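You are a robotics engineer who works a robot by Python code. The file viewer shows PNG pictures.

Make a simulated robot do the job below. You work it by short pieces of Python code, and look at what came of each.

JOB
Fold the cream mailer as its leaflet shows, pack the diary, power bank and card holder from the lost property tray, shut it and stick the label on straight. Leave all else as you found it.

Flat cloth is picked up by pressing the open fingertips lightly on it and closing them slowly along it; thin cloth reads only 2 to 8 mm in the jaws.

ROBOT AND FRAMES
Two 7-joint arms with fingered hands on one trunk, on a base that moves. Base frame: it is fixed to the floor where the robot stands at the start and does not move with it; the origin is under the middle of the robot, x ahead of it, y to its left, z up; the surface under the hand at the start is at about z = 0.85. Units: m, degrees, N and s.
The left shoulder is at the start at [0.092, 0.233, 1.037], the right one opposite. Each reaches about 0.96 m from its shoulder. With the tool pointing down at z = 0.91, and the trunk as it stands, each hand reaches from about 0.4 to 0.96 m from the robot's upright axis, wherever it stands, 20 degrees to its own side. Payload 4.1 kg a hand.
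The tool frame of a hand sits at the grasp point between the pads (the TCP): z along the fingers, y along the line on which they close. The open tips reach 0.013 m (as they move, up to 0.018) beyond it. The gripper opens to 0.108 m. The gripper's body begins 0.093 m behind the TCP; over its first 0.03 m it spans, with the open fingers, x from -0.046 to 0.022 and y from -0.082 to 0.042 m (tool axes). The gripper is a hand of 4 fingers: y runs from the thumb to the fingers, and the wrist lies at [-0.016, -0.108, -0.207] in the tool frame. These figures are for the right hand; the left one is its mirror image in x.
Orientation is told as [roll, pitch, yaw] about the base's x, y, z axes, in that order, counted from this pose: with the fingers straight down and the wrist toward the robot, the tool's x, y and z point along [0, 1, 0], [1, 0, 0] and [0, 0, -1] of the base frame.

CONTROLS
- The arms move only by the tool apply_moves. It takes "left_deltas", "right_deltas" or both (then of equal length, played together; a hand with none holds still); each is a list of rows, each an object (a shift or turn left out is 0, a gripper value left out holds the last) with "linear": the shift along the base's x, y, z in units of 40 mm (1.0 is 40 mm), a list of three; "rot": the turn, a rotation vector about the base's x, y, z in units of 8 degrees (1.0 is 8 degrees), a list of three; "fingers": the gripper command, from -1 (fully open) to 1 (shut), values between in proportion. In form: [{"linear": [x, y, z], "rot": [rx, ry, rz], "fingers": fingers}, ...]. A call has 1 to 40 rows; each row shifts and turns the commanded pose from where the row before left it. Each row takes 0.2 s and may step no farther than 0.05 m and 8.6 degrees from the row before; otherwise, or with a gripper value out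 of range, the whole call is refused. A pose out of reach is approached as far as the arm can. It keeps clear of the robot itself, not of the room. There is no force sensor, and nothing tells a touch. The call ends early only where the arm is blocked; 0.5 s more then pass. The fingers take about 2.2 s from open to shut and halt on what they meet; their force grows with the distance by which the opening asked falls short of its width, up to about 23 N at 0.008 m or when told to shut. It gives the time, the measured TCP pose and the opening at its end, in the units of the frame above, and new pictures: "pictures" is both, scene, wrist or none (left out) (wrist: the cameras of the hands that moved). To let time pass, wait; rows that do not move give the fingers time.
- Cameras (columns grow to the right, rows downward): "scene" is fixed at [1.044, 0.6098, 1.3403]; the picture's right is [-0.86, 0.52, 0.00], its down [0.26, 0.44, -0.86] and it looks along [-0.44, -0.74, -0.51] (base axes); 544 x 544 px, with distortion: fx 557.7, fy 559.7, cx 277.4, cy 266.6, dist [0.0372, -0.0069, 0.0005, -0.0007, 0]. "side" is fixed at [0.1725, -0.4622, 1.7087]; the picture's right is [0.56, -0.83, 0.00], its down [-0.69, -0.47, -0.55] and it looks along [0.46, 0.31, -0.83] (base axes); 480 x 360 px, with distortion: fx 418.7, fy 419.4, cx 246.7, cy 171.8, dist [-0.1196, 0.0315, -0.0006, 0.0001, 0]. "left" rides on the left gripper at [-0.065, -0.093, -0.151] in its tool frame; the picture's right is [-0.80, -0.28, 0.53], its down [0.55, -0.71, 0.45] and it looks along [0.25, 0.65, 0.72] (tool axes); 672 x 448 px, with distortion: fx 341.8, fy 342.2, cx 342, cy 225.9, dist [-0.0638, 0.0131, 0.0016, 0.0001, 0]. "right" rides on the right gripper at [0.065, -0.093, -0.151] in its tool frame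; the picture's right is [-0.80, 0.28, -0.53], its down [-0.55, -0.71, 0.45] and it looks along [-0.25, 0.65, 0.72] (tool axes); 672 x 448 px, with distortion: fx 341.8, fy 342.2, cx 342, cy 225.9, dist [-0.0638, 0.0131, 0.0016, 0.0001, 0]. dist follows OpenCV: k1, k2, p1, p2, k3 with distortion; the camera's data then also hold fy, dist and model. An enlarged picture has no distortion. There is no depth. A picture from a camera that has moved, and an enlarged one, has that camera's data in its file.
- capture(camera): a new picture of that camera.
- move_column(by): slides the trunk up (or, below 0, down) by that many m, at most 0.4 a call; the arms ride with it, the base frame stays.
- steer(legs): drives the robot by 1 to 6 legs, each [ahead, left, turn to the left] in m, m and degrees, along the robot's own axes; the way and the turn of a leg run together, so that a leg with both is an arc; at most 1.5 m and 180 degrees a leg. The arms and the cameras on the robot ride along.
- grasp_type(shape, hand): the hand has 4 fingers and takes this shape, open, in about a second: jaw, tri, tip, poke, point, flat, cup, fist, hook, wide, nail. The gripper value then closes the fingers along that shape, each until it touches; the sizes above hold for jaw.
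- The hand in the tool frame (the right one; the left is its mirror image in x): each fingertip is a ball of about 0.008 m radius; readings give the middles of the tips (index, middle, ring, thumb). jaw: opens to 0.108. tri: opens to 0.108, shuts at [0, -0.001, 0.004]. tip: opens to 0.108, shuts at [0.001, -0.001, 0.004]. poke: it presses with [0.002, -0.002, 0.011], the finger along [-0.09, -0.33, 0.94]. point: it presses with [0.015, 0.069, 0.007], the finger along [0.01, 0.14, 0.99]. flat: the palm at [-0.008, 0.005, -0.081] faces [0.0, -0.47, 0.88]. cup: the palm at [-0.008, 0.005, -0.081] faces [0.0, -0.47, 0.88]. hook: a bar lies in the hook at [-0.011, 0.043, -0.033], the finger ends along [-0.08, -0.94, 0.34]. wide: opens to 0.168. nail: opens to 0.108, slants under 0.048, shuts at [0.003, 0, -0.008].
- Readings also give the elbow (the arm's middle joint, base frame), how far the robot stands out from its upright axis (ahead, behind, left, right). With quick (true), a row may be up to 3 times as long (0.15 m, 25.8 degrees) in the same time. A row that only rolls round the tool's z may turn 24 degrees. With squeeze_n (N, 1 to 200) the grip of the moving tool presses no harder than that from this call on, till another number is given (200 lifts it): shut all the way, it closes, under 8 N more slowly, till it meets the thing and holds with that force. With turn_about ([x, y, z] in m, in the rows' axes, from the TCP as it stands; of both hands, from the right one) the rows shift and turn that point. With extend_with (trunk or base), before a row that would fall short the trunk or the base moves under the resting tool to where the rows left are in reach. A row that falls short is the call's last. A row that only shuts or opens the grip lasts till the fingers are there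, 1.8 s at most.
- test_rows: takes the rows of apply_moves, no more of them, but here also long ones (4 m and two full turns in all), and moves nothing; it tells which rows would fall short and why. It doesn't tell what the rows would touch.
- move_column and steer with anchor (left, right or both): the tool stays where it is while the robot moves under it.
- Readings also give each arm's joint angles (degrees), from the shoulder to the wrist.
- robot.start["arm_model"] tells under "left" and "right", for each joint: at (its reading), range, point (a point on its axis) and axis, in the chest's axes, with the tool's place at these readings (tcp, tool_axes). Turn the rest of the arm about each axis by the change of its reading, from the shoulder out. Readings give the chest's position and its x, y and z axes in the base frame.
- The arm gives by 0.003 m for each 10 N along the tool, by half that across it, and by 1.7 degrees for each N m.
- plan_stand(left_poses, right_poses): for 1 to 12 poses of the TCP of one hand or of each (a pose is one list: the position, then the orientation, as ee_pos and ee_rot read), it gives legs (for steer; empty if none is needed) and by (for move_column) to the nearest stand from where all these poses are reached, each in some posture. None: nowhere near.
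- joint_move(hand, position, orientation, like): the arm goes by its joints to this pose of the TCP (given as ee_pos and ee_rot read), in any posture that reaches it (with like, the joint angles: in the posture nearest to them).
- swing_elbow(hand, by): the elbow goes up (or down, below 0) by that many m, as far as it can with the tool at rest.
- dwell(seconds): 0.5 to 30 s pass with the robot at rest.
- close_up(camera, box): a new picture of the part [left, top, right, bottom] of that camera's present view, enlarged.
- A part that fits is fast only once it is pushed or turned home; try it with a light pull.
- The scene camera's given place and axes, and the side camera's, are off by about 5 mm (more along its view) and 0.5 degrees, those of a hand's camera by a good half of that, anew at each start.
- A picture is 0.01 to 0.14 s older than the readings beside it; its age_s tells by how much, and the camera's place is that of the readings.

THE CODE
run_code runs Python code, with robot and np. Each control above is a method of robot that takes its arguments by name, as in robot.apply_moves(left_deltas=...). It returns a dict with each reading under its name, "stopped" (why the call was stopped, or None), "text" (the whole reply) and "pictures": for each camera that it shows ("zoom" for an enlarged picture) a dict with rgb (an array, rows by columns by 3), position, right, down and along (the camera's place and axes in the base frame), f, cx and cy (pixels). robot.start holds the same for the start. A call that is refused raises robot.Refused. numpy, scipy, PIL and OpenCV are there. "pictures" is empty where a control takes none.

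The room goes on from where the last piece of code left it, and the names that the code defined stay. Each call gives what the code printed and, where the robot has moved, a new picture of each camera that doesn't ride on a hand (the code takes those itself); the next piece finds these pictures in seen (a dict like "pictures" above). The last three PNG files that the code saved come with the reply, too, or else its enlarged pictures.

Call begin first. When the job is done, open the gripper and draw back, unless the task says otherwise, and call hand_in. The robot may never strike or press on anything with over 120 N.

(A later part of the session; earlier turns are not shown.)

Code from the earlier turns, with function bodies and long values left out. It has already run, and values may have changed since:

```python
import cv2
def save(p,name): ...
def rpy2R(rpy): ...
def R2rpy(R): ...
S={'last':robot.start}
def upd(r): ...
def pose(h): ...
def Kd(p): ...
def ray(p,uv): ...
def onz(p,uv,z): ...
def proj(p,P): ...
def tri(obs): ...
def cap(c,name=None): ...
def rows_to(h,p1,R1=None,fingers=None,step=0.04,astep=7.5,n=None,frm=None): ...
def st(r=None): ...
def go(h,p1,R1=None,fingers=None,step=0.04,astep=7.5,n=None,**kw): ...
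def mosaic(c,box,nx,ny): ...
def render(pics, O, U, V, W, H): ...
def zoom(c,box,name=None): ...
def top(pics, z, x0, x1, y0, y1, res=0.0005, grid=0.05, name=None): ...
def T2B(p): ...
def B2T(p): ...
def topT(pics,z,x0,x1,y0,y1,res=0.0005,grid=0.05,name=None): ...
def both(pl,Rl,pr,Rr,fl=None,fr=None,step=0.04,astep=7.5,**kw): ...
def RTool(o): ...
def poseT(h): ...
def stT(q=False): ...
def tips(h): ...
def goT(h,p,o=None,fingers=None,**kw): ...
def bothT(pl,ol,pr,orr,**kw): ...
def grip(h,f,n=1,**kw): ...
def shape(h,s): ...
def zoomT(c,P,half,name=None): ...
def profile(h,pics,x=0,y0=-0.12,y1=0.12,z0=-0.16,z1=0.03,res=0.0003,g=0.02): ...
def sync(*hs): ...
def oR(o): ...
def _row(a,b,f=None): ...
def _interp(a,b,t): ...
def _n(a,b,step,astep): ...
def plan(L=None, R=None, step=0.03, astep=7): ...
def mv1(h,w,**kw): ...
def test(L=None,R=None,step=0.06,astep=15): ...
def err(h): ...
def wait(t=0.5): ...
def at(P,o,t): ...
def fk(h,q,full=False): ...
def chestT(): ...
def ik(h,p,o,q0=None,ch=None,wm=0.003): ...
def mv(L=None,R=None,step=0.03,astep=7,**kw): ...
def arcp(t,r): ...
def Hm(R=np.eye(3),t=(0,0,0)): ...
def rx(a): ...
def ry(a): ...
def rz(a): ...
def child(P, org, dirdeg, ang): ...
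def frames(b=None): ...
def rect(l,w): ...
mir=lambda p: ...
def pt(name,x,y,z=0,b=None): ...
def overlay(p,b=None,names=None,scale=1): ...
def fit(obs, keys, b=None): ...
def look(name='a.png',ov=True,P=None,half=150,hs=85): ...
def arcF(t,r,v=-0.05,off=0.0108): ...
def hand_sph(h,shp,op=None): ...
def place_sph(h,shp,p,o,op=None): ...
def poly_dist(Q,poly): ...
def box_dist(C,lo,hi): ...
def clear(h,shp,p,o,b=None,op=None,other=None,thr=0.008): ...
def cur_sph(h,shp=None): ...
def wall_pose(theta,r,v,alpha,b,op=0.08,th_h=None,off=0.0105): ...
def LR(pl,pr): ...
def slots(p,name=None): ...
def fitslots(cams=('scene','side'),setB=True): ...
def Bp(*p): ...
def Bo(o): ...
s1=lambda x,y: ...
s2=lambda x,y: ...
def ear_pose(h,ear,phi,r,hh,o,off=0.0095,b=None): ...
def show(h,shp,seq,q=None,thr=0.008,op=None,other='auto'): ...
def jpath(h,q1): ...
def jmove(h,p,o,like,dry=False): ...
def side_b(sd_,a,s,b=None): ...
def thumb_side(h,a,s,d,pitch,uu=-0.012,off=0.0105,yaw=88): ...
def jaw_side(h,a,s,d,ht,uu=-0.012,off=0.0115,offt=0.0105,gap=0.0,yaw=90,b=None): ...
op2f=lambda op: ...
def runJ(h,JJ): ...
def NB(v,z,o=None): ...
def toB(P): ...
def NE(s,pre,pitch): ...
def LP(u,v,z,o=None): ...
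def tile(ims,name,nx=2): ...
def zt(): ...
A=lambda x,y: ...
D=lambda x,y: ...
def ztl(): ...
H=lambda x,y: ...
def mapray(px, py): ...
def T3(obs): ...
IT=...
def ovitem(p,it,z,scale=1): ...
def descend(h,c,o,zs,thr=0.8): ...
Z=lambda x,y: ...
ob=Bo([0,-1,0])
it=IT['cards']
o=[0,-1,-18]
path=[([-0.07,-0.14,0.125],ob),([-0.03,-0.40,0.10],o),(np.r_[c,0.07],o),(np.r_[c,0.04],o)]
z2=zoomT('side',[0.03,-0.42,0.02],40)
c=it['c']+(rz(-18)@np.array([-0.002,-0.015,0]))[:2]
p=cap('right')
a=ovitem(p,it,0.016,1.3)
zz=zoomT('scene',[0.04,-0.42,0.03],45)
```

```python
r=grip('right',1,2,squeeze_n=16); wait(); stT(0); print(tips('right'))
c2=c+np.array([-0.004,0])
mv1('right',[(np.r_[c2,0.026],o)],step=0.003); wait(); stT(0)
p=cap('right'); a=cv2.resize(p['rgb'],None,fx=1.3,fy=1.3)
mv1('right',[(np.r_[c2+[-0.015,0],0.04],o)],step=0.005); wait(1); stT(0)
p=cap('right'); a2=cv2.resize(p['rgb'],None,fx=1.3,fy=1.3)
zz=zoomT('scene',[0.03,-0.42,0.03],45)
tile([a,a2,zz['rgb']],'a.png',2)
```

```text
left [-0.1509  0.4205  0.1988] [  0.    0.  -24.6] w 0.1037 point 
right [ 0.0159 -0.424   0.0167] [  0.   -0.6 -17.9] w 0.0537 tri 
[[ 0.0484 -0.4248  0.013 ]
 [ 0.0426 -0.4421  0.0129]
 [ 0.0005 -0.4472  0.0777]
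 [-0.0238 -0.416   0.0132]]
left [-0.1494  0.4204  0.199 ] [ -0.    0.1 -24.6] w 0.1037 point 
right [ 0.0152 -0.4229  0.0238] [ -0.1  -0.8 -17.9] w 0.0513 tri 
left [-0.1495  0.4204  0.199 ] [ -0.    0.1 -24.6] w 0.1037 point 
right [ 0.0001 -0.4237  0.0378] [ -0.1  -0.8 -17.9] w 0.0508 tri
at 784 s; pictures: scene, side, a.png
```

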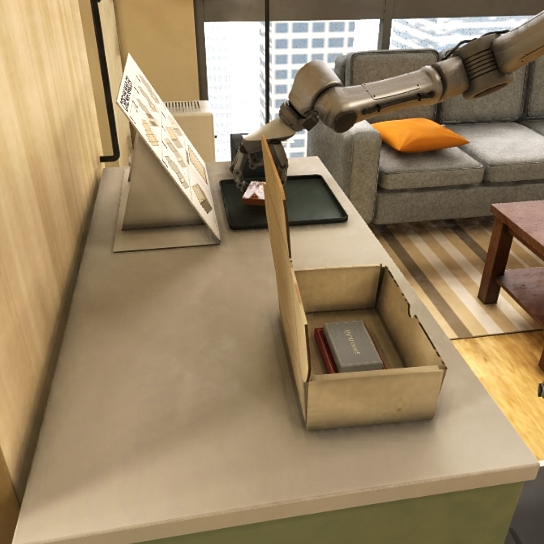

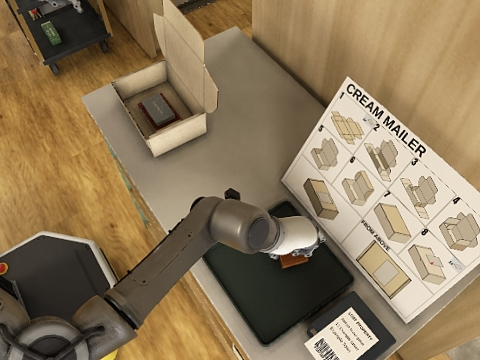

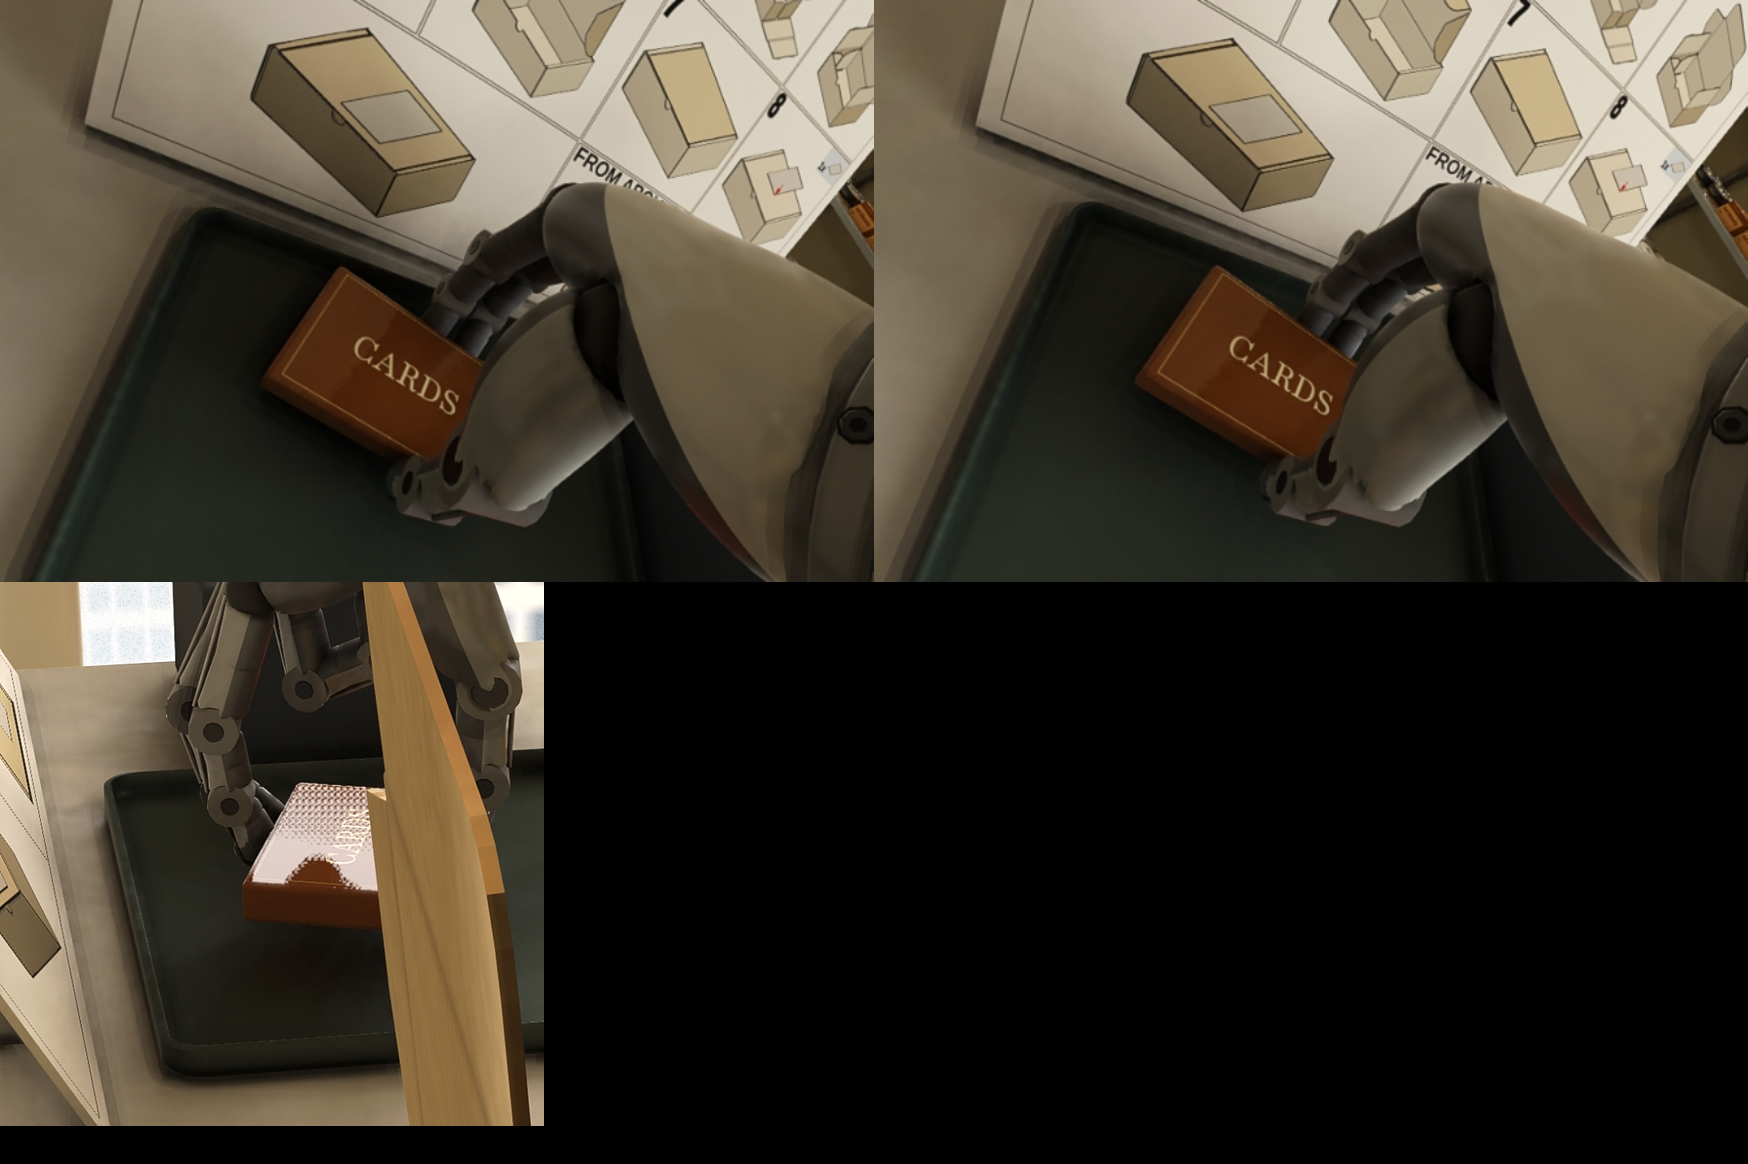

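```python
pb=Bp(0.001,-0.013,0)
mv(R=[([-0.05,-0.30,0.042],[0,-1,-10]),([-0.08,-0.15,0.042],ob)],step=0.015,astep=5); wait(); stT(0)
mv(R=[([-0.07,-0.14,0.115],ob),([pb[0],pb[1],0.115],ob)],step=0.015,astep=5); wait(); stT(0)
mv(R=[([pb[0],pb[1],0.058],ob)],step=0.012); wait(); stT(1)
p=cap('right'); a=cv2.resize(p['rgb'],None,fx=1.3,fy=1.3)
zz=zoomT('scene',[pb[0],pb[1],0.04],90); b=zz['rgb']
z2=zoomT('side',[pb[0],pb[1],0.04],50)
tile([a,b,z2['rgb']],'a.png',2)
```

```text
left [-0.1496  0.4207  0.1986] [ -0.    0.1 -24.6] w 0.1037 point 
right [-0.0831 -0.149   0.0428] [-0.1 -1.  -2.7] w 0.0001 tri 
left [-0.15    0.4227  0.1981] [  0.    0.  -24.6] w 0.1037 point 
right [-0.0372  0.0801  0.1145] [-0.1 -1.  -2.7] w 0.0001 tri 
left [-0.1501  0.4225  0.1981] [ -0.    0.1 -24.6] w 0.1037 point ('q', [17.1, 79.2, -32.6, 138.2, 47.8, -57.2, 41.6], 'el', array([-0.5 ,  0.71,  0.41]))
right [-0.0374  0.0806  0.0565] [-0.1 -1.  -2.7] w 0.0001 tri ('q', [34.0, 16.9, -54.0, 99.4, 2.8, -87.0, 66.2], 'el', array([-0.35, -0.19,  0.18]))
at 797 s; pictures: scene, side, a.png
```

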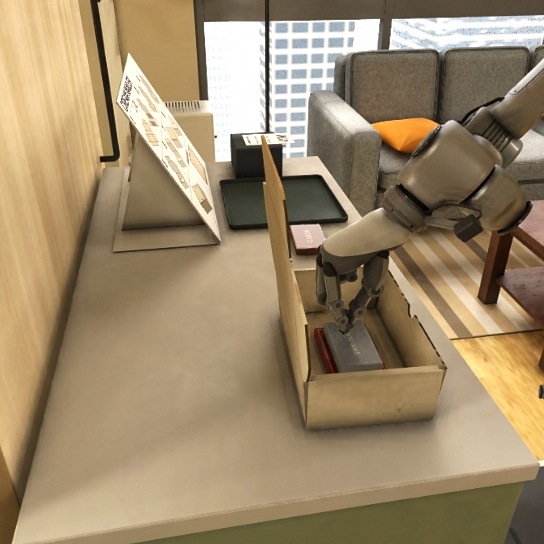

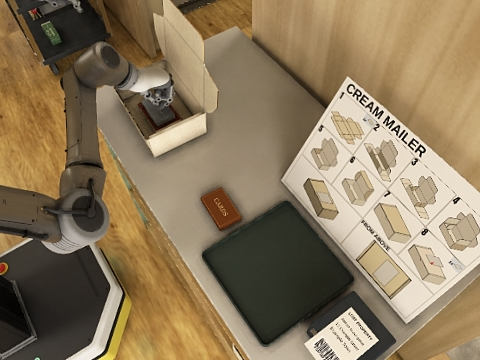

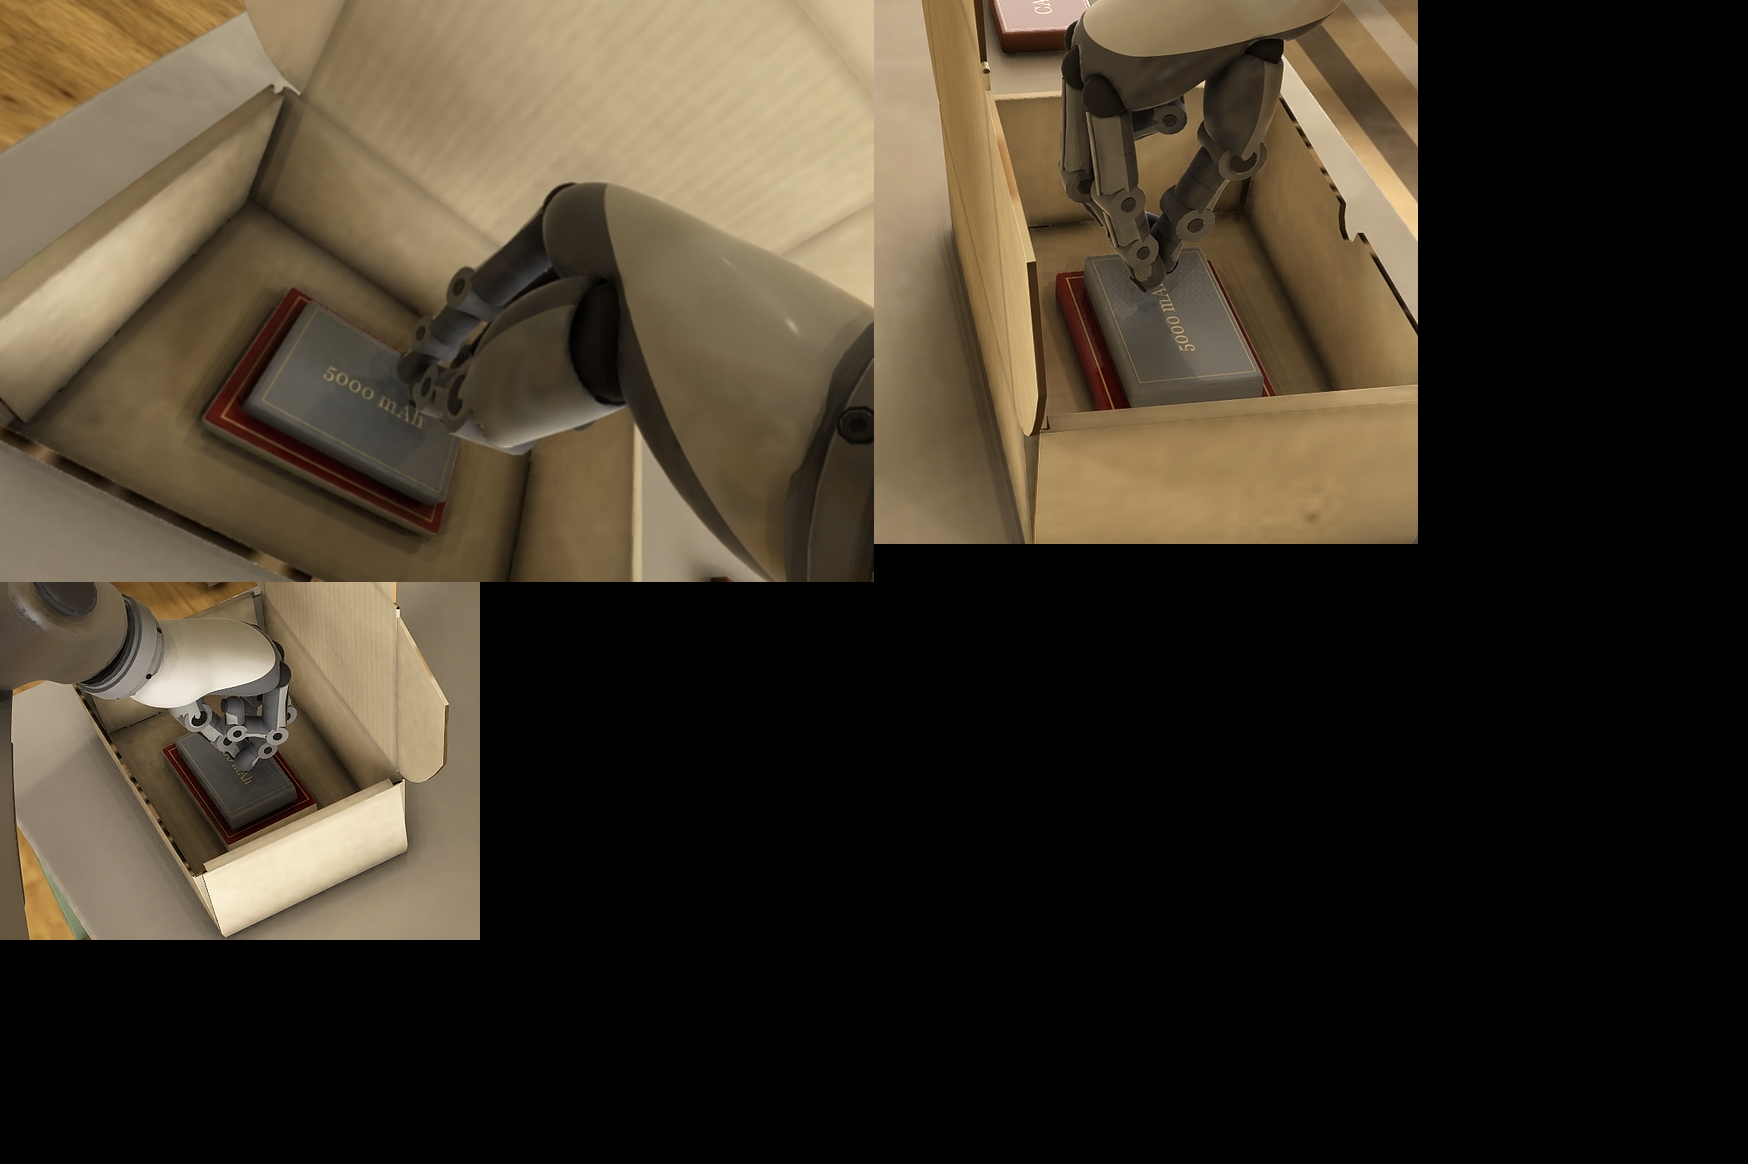

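```python
mv(R=[([pb[0]-0.005,pb[1],0.125],ob)],step=0.02)
mv(R=[([-0.08,-0.10,0.13],ob,op2f(0.075))],step=0.03); wait(1)
p=cap('right'); 
z2=zoomT('side',[-0.05,-0.25,0.01],40); zz=zoomT('scene',[-0.05,-0.25,0.01],40)
tile([cv2.resize(p['rgb'],None,fx=1.3,fy=1.3),cv2.resize(zz['rgb'],None,fx=1.5,fy=1.5),cv2.resize(z2['rgb'],None,fx=1.8,fy=1.8)],'a.png',2)
t1=topT([z2],0.012,-0.13,0.04,-0.36,-0.15,0.00025,name='t.png')
```

```text
at 802 s; pictures: scene, side, a.png, t.png
```

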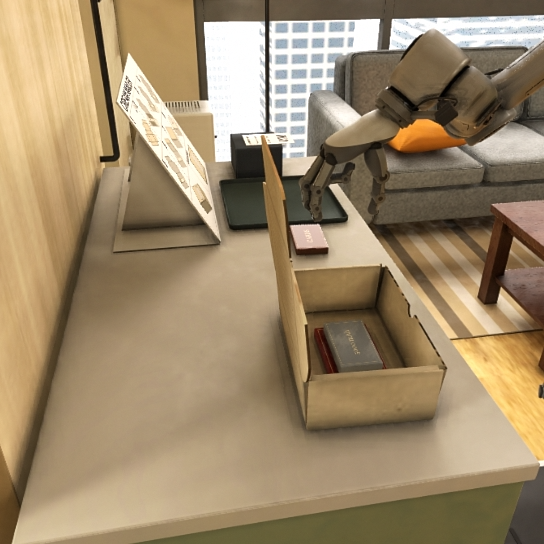

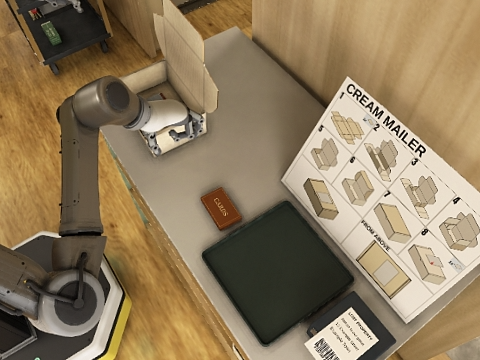

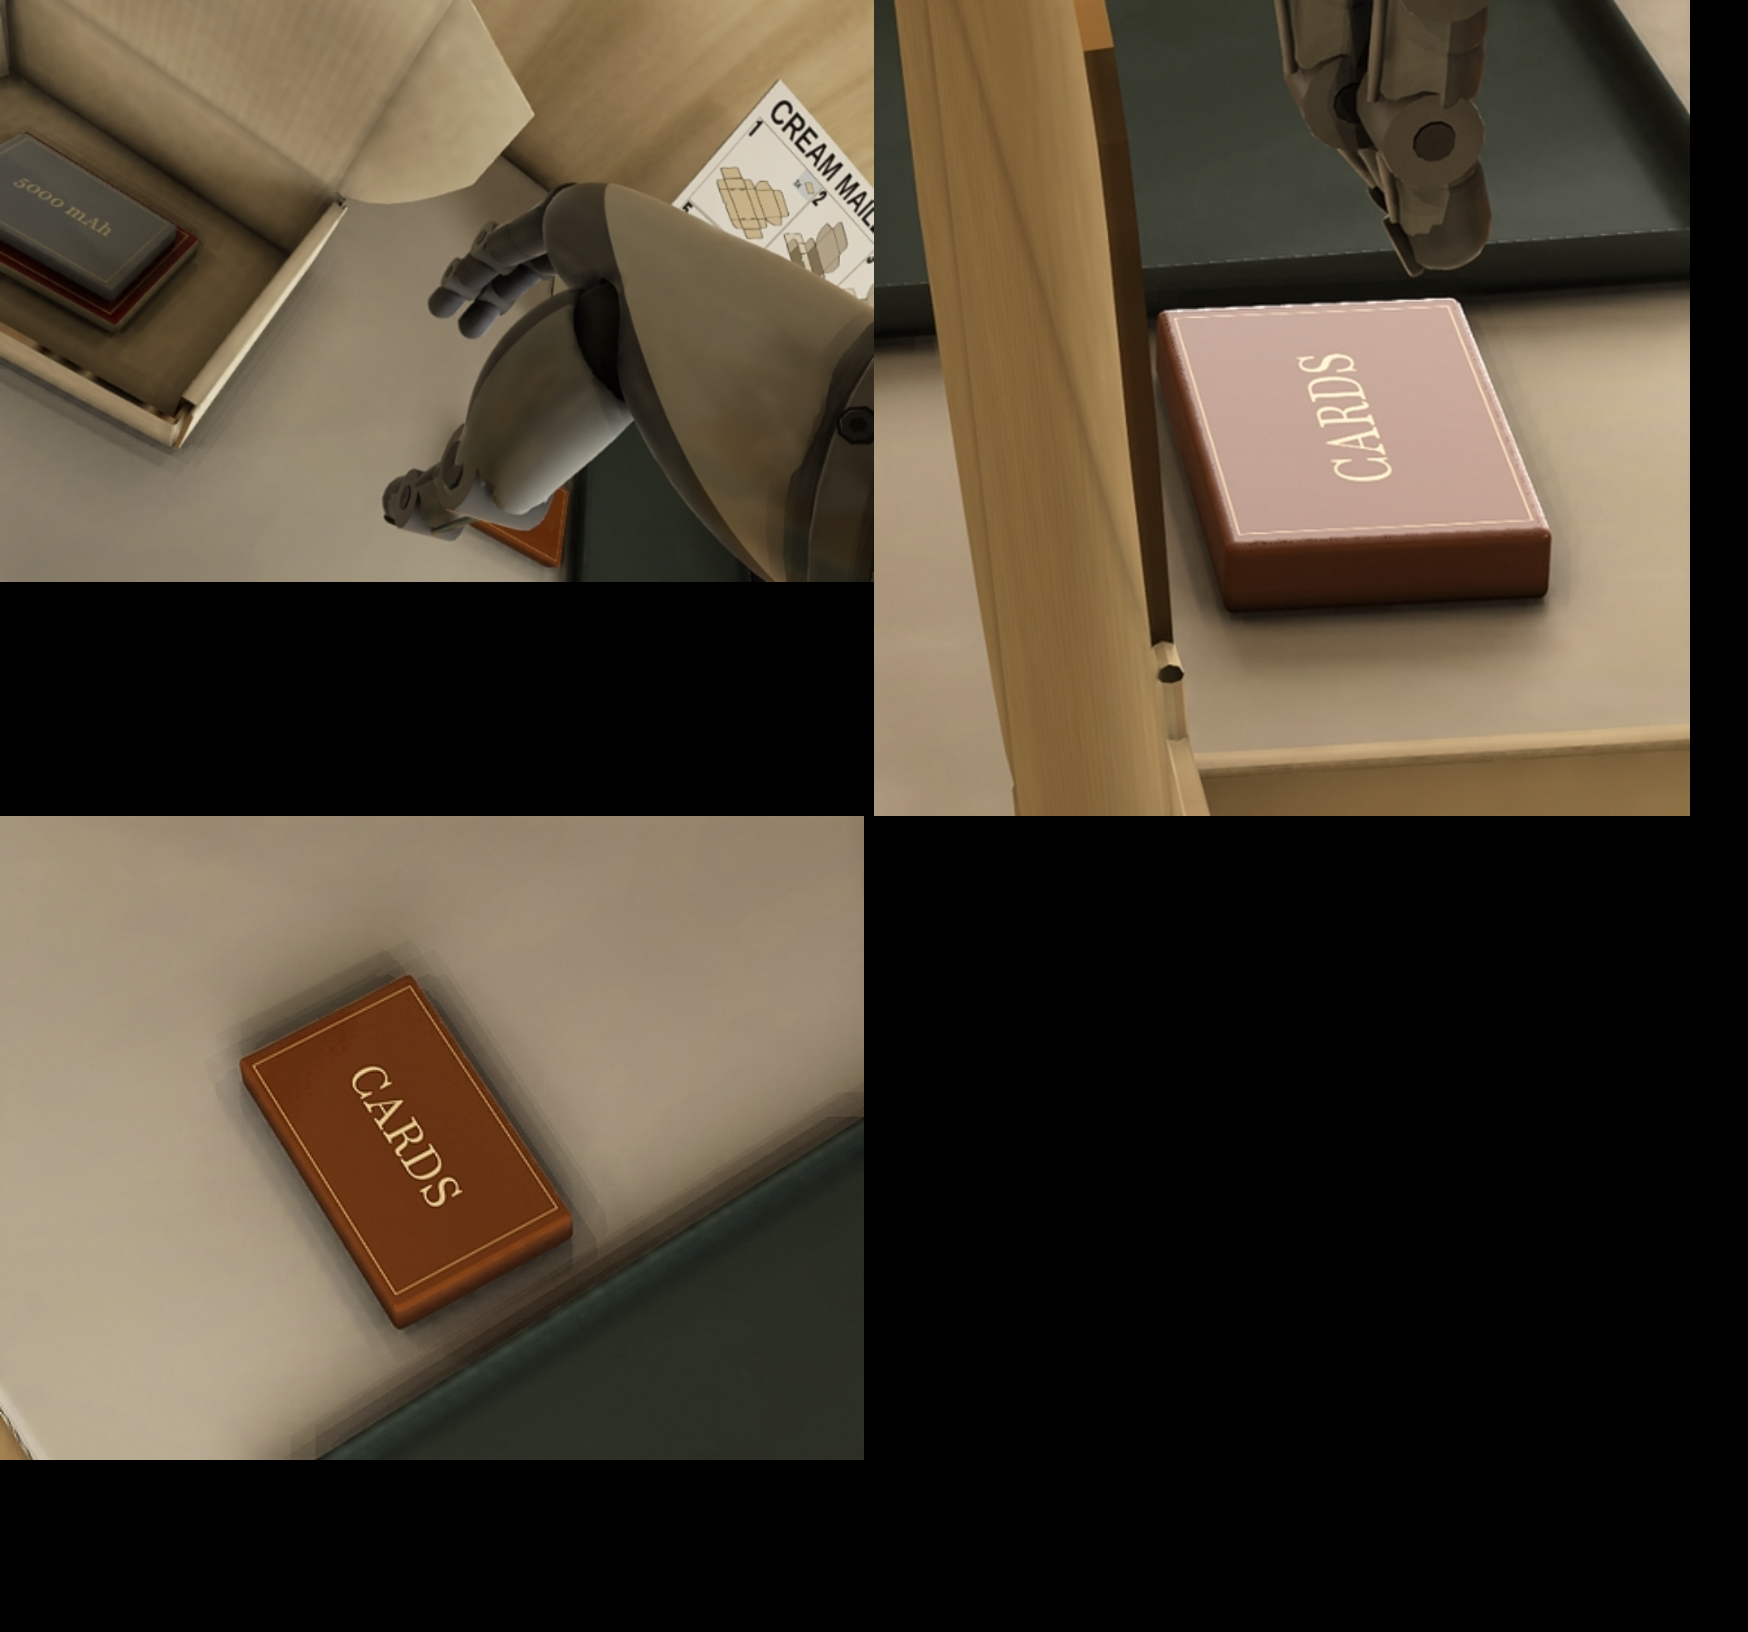

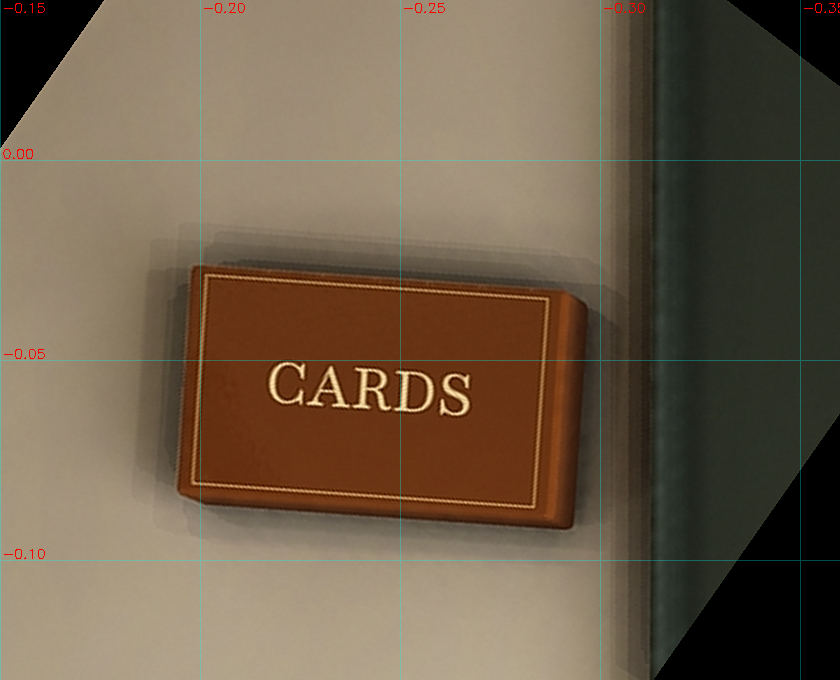

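```python
it['c']=np.array([-0.0585,-0.243]); it['yaw']=-3.9
o=[0,-1,-3.9]; c=it['c']+np.array([0.001,-0.001])
grip('right',op2f(0.072),1)
mv(R=[(np.r_[c,0.08],o)],step=0.03); mv(R=[(np.r_[c,0.03],o)],step=0.015); wait()
z=descend('right',c,o,(0.02,0.014,0.012,0.010),thr=2.0)
p=cap('right'); a=ovitem(p,it,0.013,1.3)
zz=zoomT('scene',[-0.058,-0.25,0.02],45)
tile([a,ovitem(zz,it,0.013,1.3)],'a.png',2); print(tips('right'))
```

```text
0.02 [-3.5  0.8 -0.9] [0.0144 0.0155 0.0778 0.0158]
0.014 [-3.3 -0.3  0. ] [0.0093 0.0104 0.0727 0.0107]
0.012 [-2.4 -0.7  0.6] [0.0078 0.009  0.0713 0.0093]
0.01 [-3.1  1.2  2.8] [0.0082 0.0096 0.0715 0.0094]
[[-0.0169 -0.2367  0.0082]
 [-0.0175 -0.2554  0.0096]
 [-0.0706 -0.2686  0.0715]
 [-0.1052 -0.245   0.0094]]
at 810 s; pictures: scene, side, a.png
```

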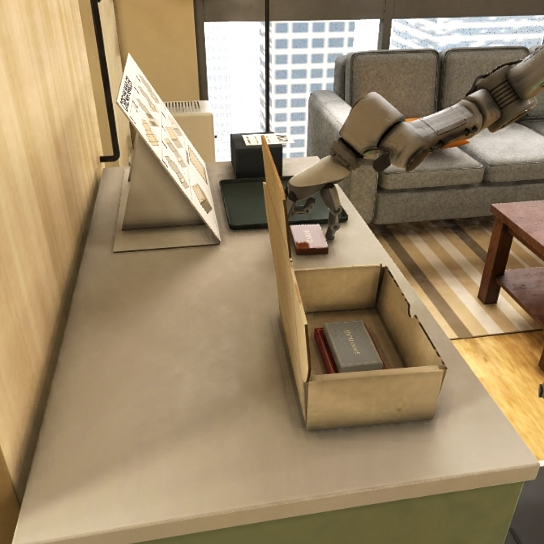

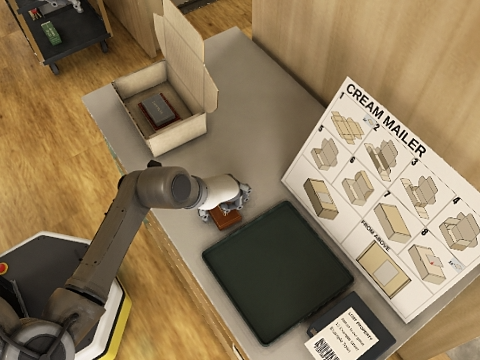

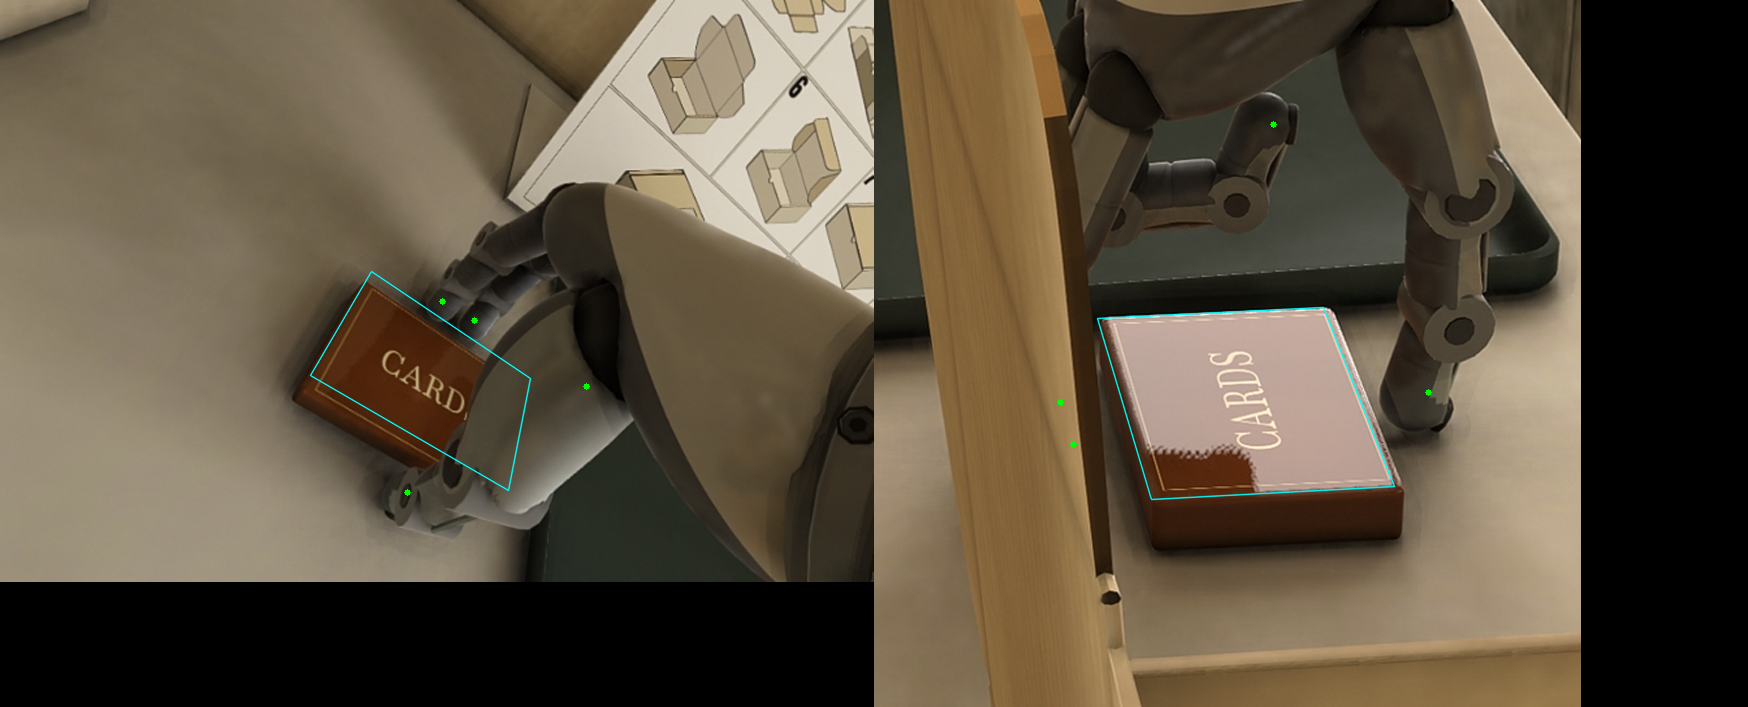

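```python
mv(R=[(np.r_[c,0.0112],o)])
grip('right',1,2,squeeze_n=12); wait(); stT(0)
o2=[-9.3,-1,-3.9]
def chkw(h,wmin=0.03):
    w=S['r'][h+'_gripper_width'] if False else None
mv(R=[(np.r_[c,0.019],o)],step=0.004)
mv(R=[(np.r_[c+[0,0.001],0.026],o2)],step=0.004,astep=3); wait(); stT(0)
c3=c+np.array([0,-0.037])
mv(R=[(np.r_[c3,0.026],o2)],step=0.008); wait(); stT(0)
p=cap('right'); a=cv2.resize(p['rgb'],None,fx=1.3,fy=1.3)
zz=zoomT('scene',[-0.058,-0.28,0.02],45); z2=zoomT('side',[-0.058,-0.29,0.02],35)
tile([a,zz['rgb'],z2['rgb']],'a.png',2); print(tips('right'))
```

```text
left [-0.1506  0.4208  0.1988] [  0.    0.  -24.6] w 0.1037 point 
right [-0.0616 -0.2446  0.0131] [-0.1 -0.7 -3.8] w 0.0532 tri 
left [-0.1501  0.4208  0.1986] [ -0.    0.1 -24.6] w 0.1037 point 
right [-0.0608 -0.2426  0.0261] [-9.4 -1.1 -4. ] w 0.0513 tri 
left [-0.1502  0.4205  0.1987] [ -0.    0.1 -24.6] w 0.1037 point 
right [-0.061  -0.2823  0.0238] [-9.4 -1.1 -4. ] w 0.0514 tri 
[[-0.0289 -0.2764  0.0197]
 [-0.0306 -0.2943  0.0224]
 [-0.0679 -0.2963  0.098 ]
 [-0.0984 -0.2845  0.0209]]
at 817 s; pictures: scene, side, a.png
```

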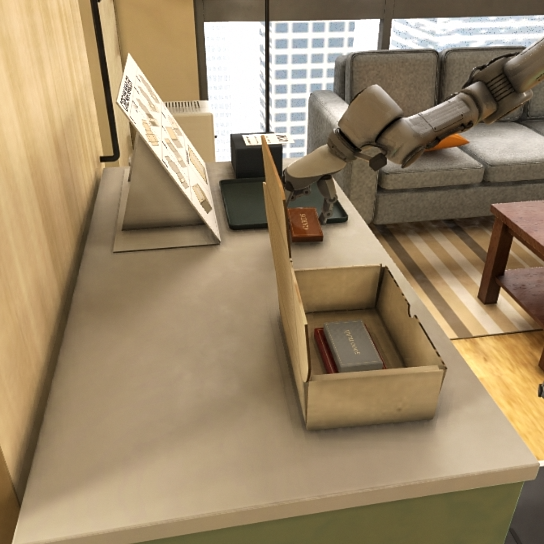

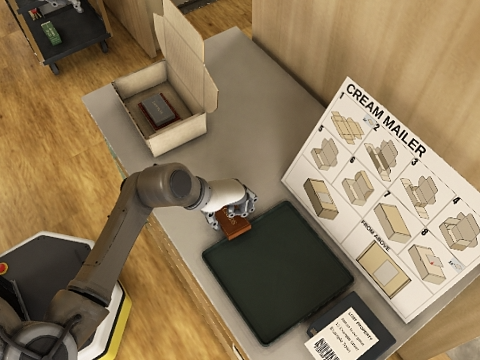

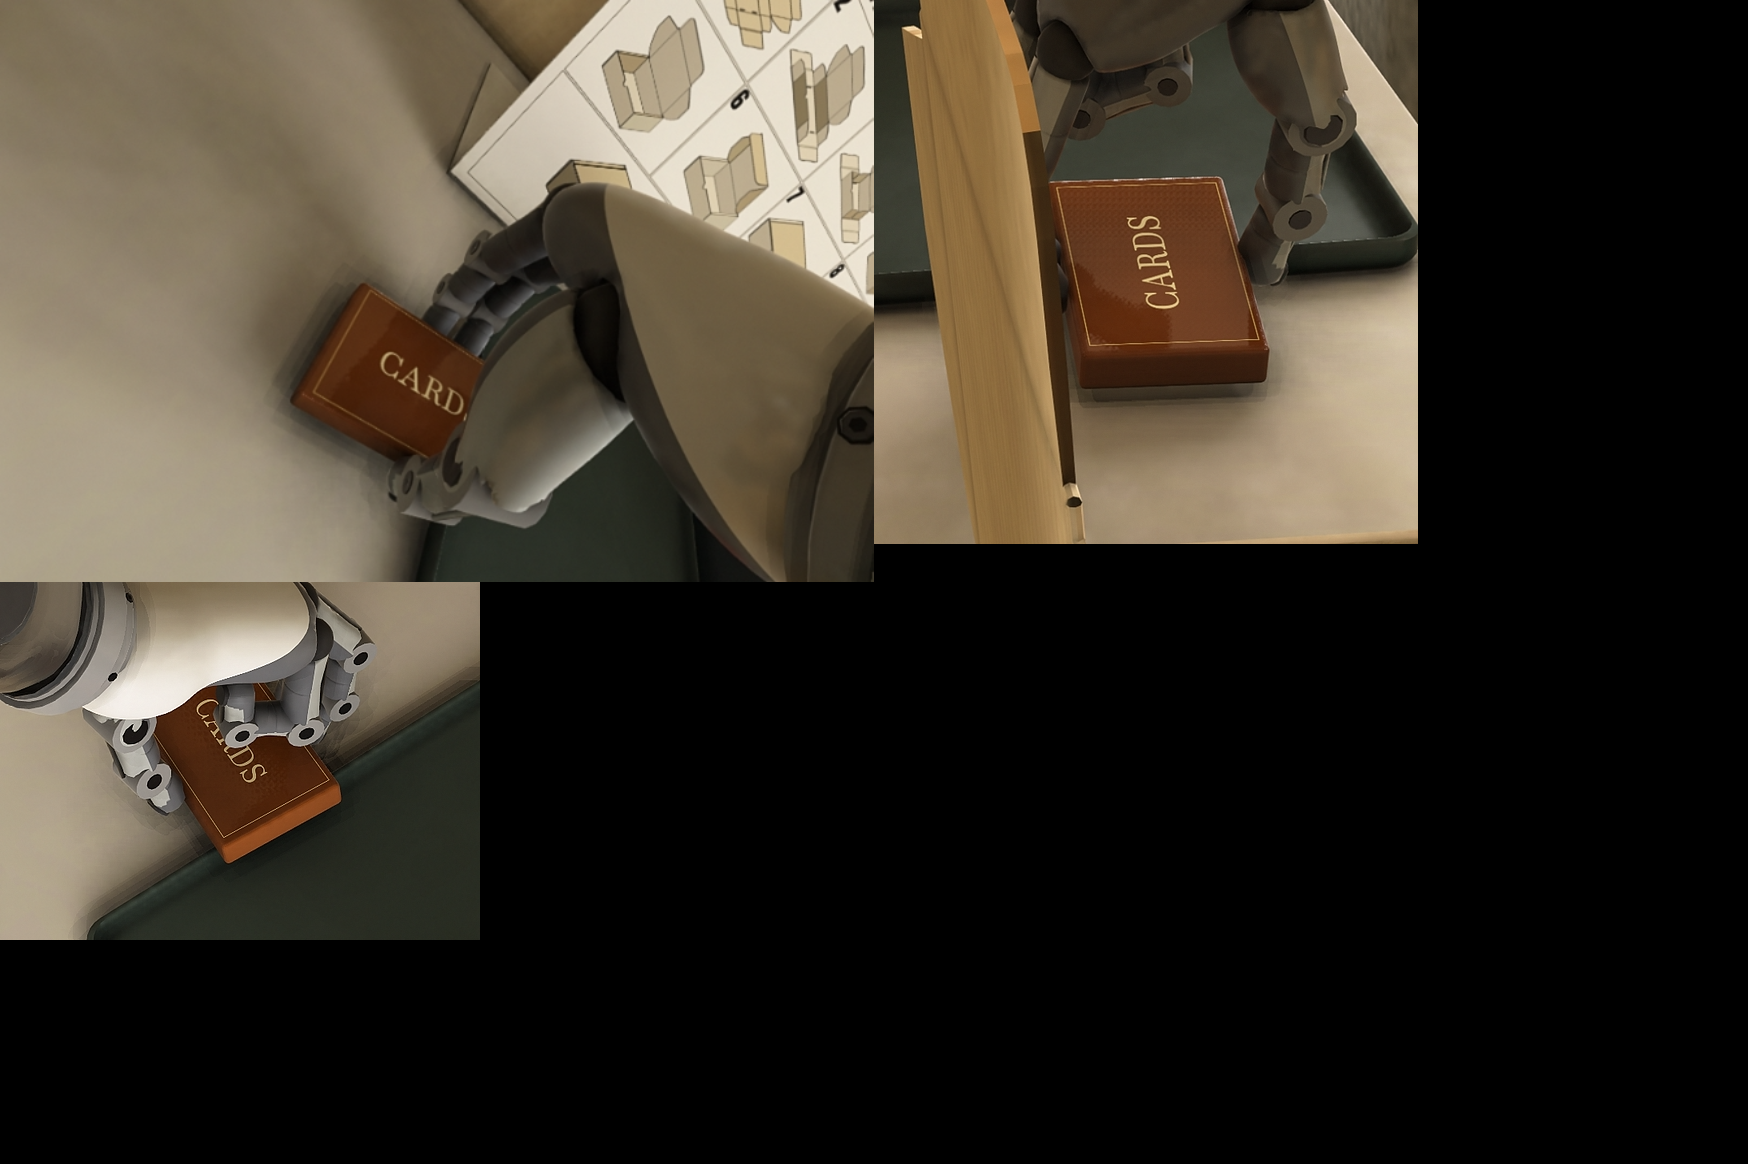

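```python
c3=c+np.array([0,-0.040])
z=descend('right',c3,o2,(0.025,0.023,0.0215),thr=0.6)
grip('right',op2f(0.068),3); wait(); stT(0)
c4=c3+np.array([-0.001,0.003])
z=descend('right',c4,o2,(0.018,0.0160),thr=1.5)
p=cap('right'); a=cv2.resize(p['rgb'],None,fx=1.3,fy=1.3)
zz=zoomT('scene',[-0.058,-0.28,0.02],45); z2=zoomT('side',[-0.058,-0.29,0.02],35)
tile([a,zz['rgb'],z2['rgb']],'a.png',2); print(tips('right'))
```

```text
0.025 [-3.2 -0.5 -0.3] [0.0206 0.0233 0.0989 0.0218]
0.023 [-4.3  0.8 -0.9] [0.018  0.0207 0.0963 0.0192]
0.0215 [-3.1 -1.1 -1.3] [0.0161 0.0188 0.0944 0.0173]
left [-0.1502  0.4206  0.1987] [ -0.    0.1 -24.6] w 0.1037 point 
right [-0.061  -0.284   0.0203] [-9.4 -1.1 -4. ] w 0.0686 tri 
0.018 [-3.3 -0.3 -0.3] [0.0114 0.0159 0.0812 0.0149]
0.016 [-2.4 -1.2 -1.6] [0.0081 0.0126 0.0779 0.0116]
[[-0.0195 -0.2757  0.0081]
 [-0.0207 -0.2946  0.0126]
 [-0.0702 -0.2987  0.0779]
 [-0.105  -0.2845  0.0116]]
at 825 s; pictures: scene, side, a.png
```

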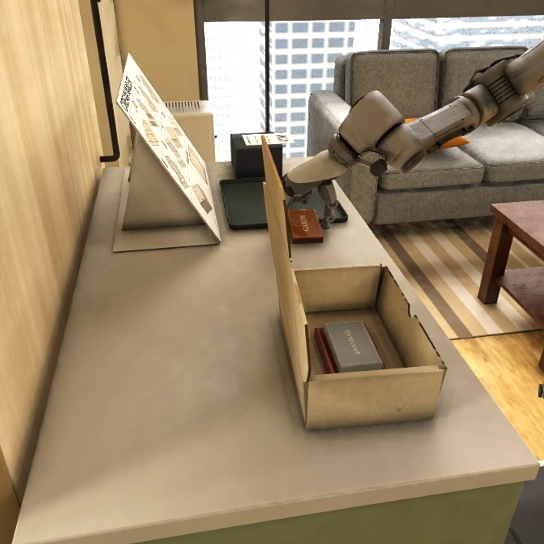

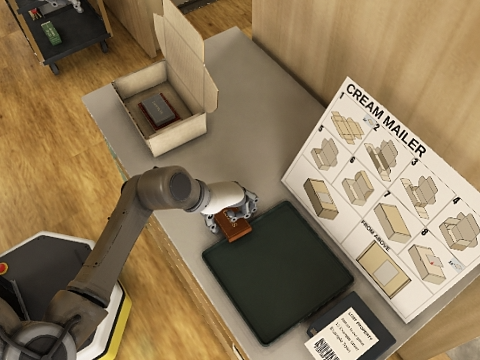

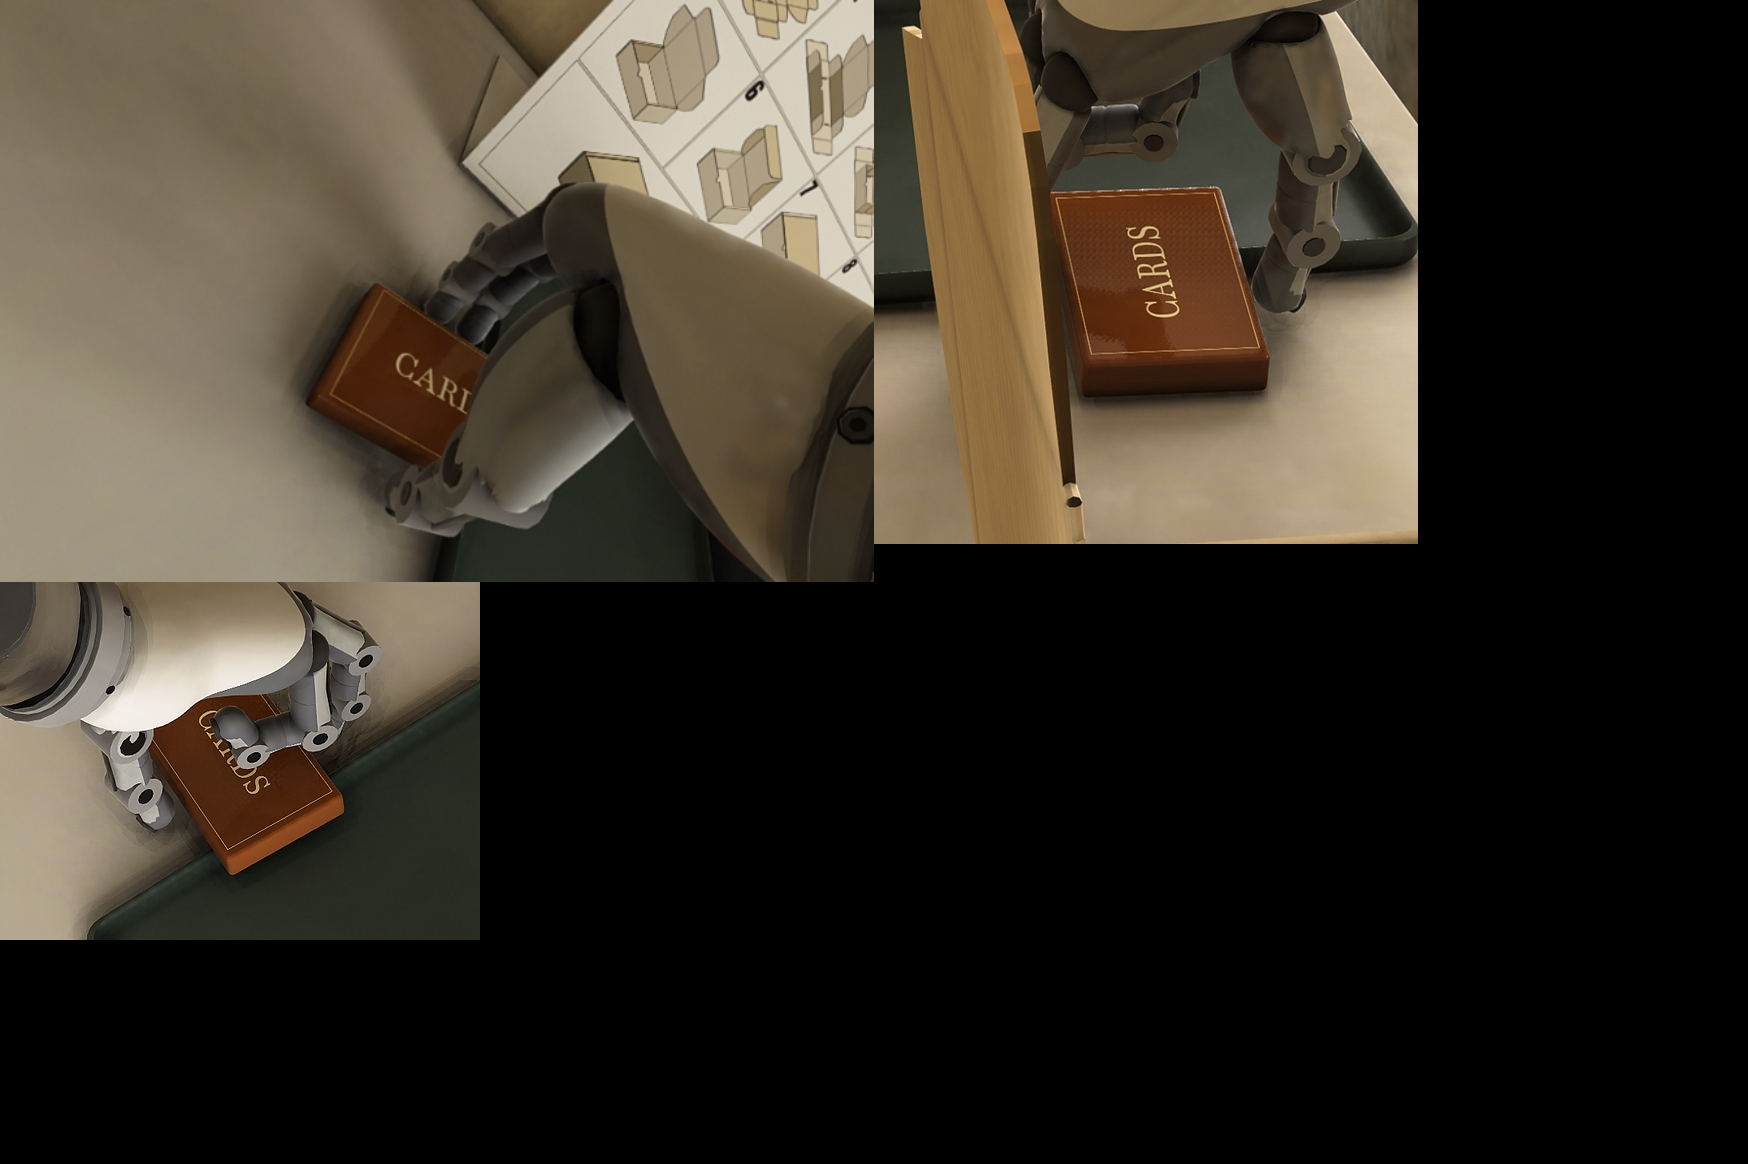

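```python
mv(R=[(np.r_[c4,0.0172],o2)],step=0.004)
grip('right',1,2,squeeze_n=12); wait(); stT(0); print(tips('right'))
mv(R=[(np.r_[c4,0.026],o2)],step=0.004)
mv(R=[(np.r_[c4+[0,0.04],0.028],o2)],step=0.008)
mv(R=[(np.r_[c4+[0,0.06],0.022],ob)],step=0.006,astep=3); wait(2); stT(0)
p=cap('right'); a=cv2.resize(p['rgb'],None,fx=1.3,fy=1.3)
mv(R=[([-0.07,-0.14,0.022],ob)],step=0.012); wait(1); stT(0)
p=cap('right'); a2=cv2.resize(p['rgb'],None,fx=1.3,fy=1.3)
z2=zoomT('side',[-0.07,-0.14,0.02],35)
tile([a,a2,z2['rgb']],'a.png',2); print(tips('right'))
```

```text
left [-0.1502  0.4207  0.1986] [ -0.    0.1 -24.6] w 0.1037 point 
right [-0.0619 -0.2813  0.0173] [-9.4 -1.1 -4. ] w 0.0521 tri 
[[-0.0284 -0.2739  0.0123]
 [-0.0297 -0.2935  0.0157]
 [-0.0707 -0.2963  0.09  ]
 [-0.0986 -0.2829  0.0137]]
left [-0.1502  0.4208  0.1986] [ -0.    0.1 -24.6] w 0.1037 point 
right [-0.0614 -0.2211  0.0223] [-0.  -0.9 -2.4] w 0.0522 tri 
left [-0.1502  0.4211  0.1985] [ -0.    0.1 -24.6] w 0.1037 point 
right [-0.073  -0.1396  0.0214] [-0.  -0.9 -2.4] w 0.0522 tri 
[[-0.0397 -0.1305  0.0179]
 [-0.0404 -0.1497  0.0178]
 [-0.0796 -0.1665  0.0919]
 [-0.1092 -0.1412  0.0186]]
at 836 s; pictures: scene, side, a.png
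```

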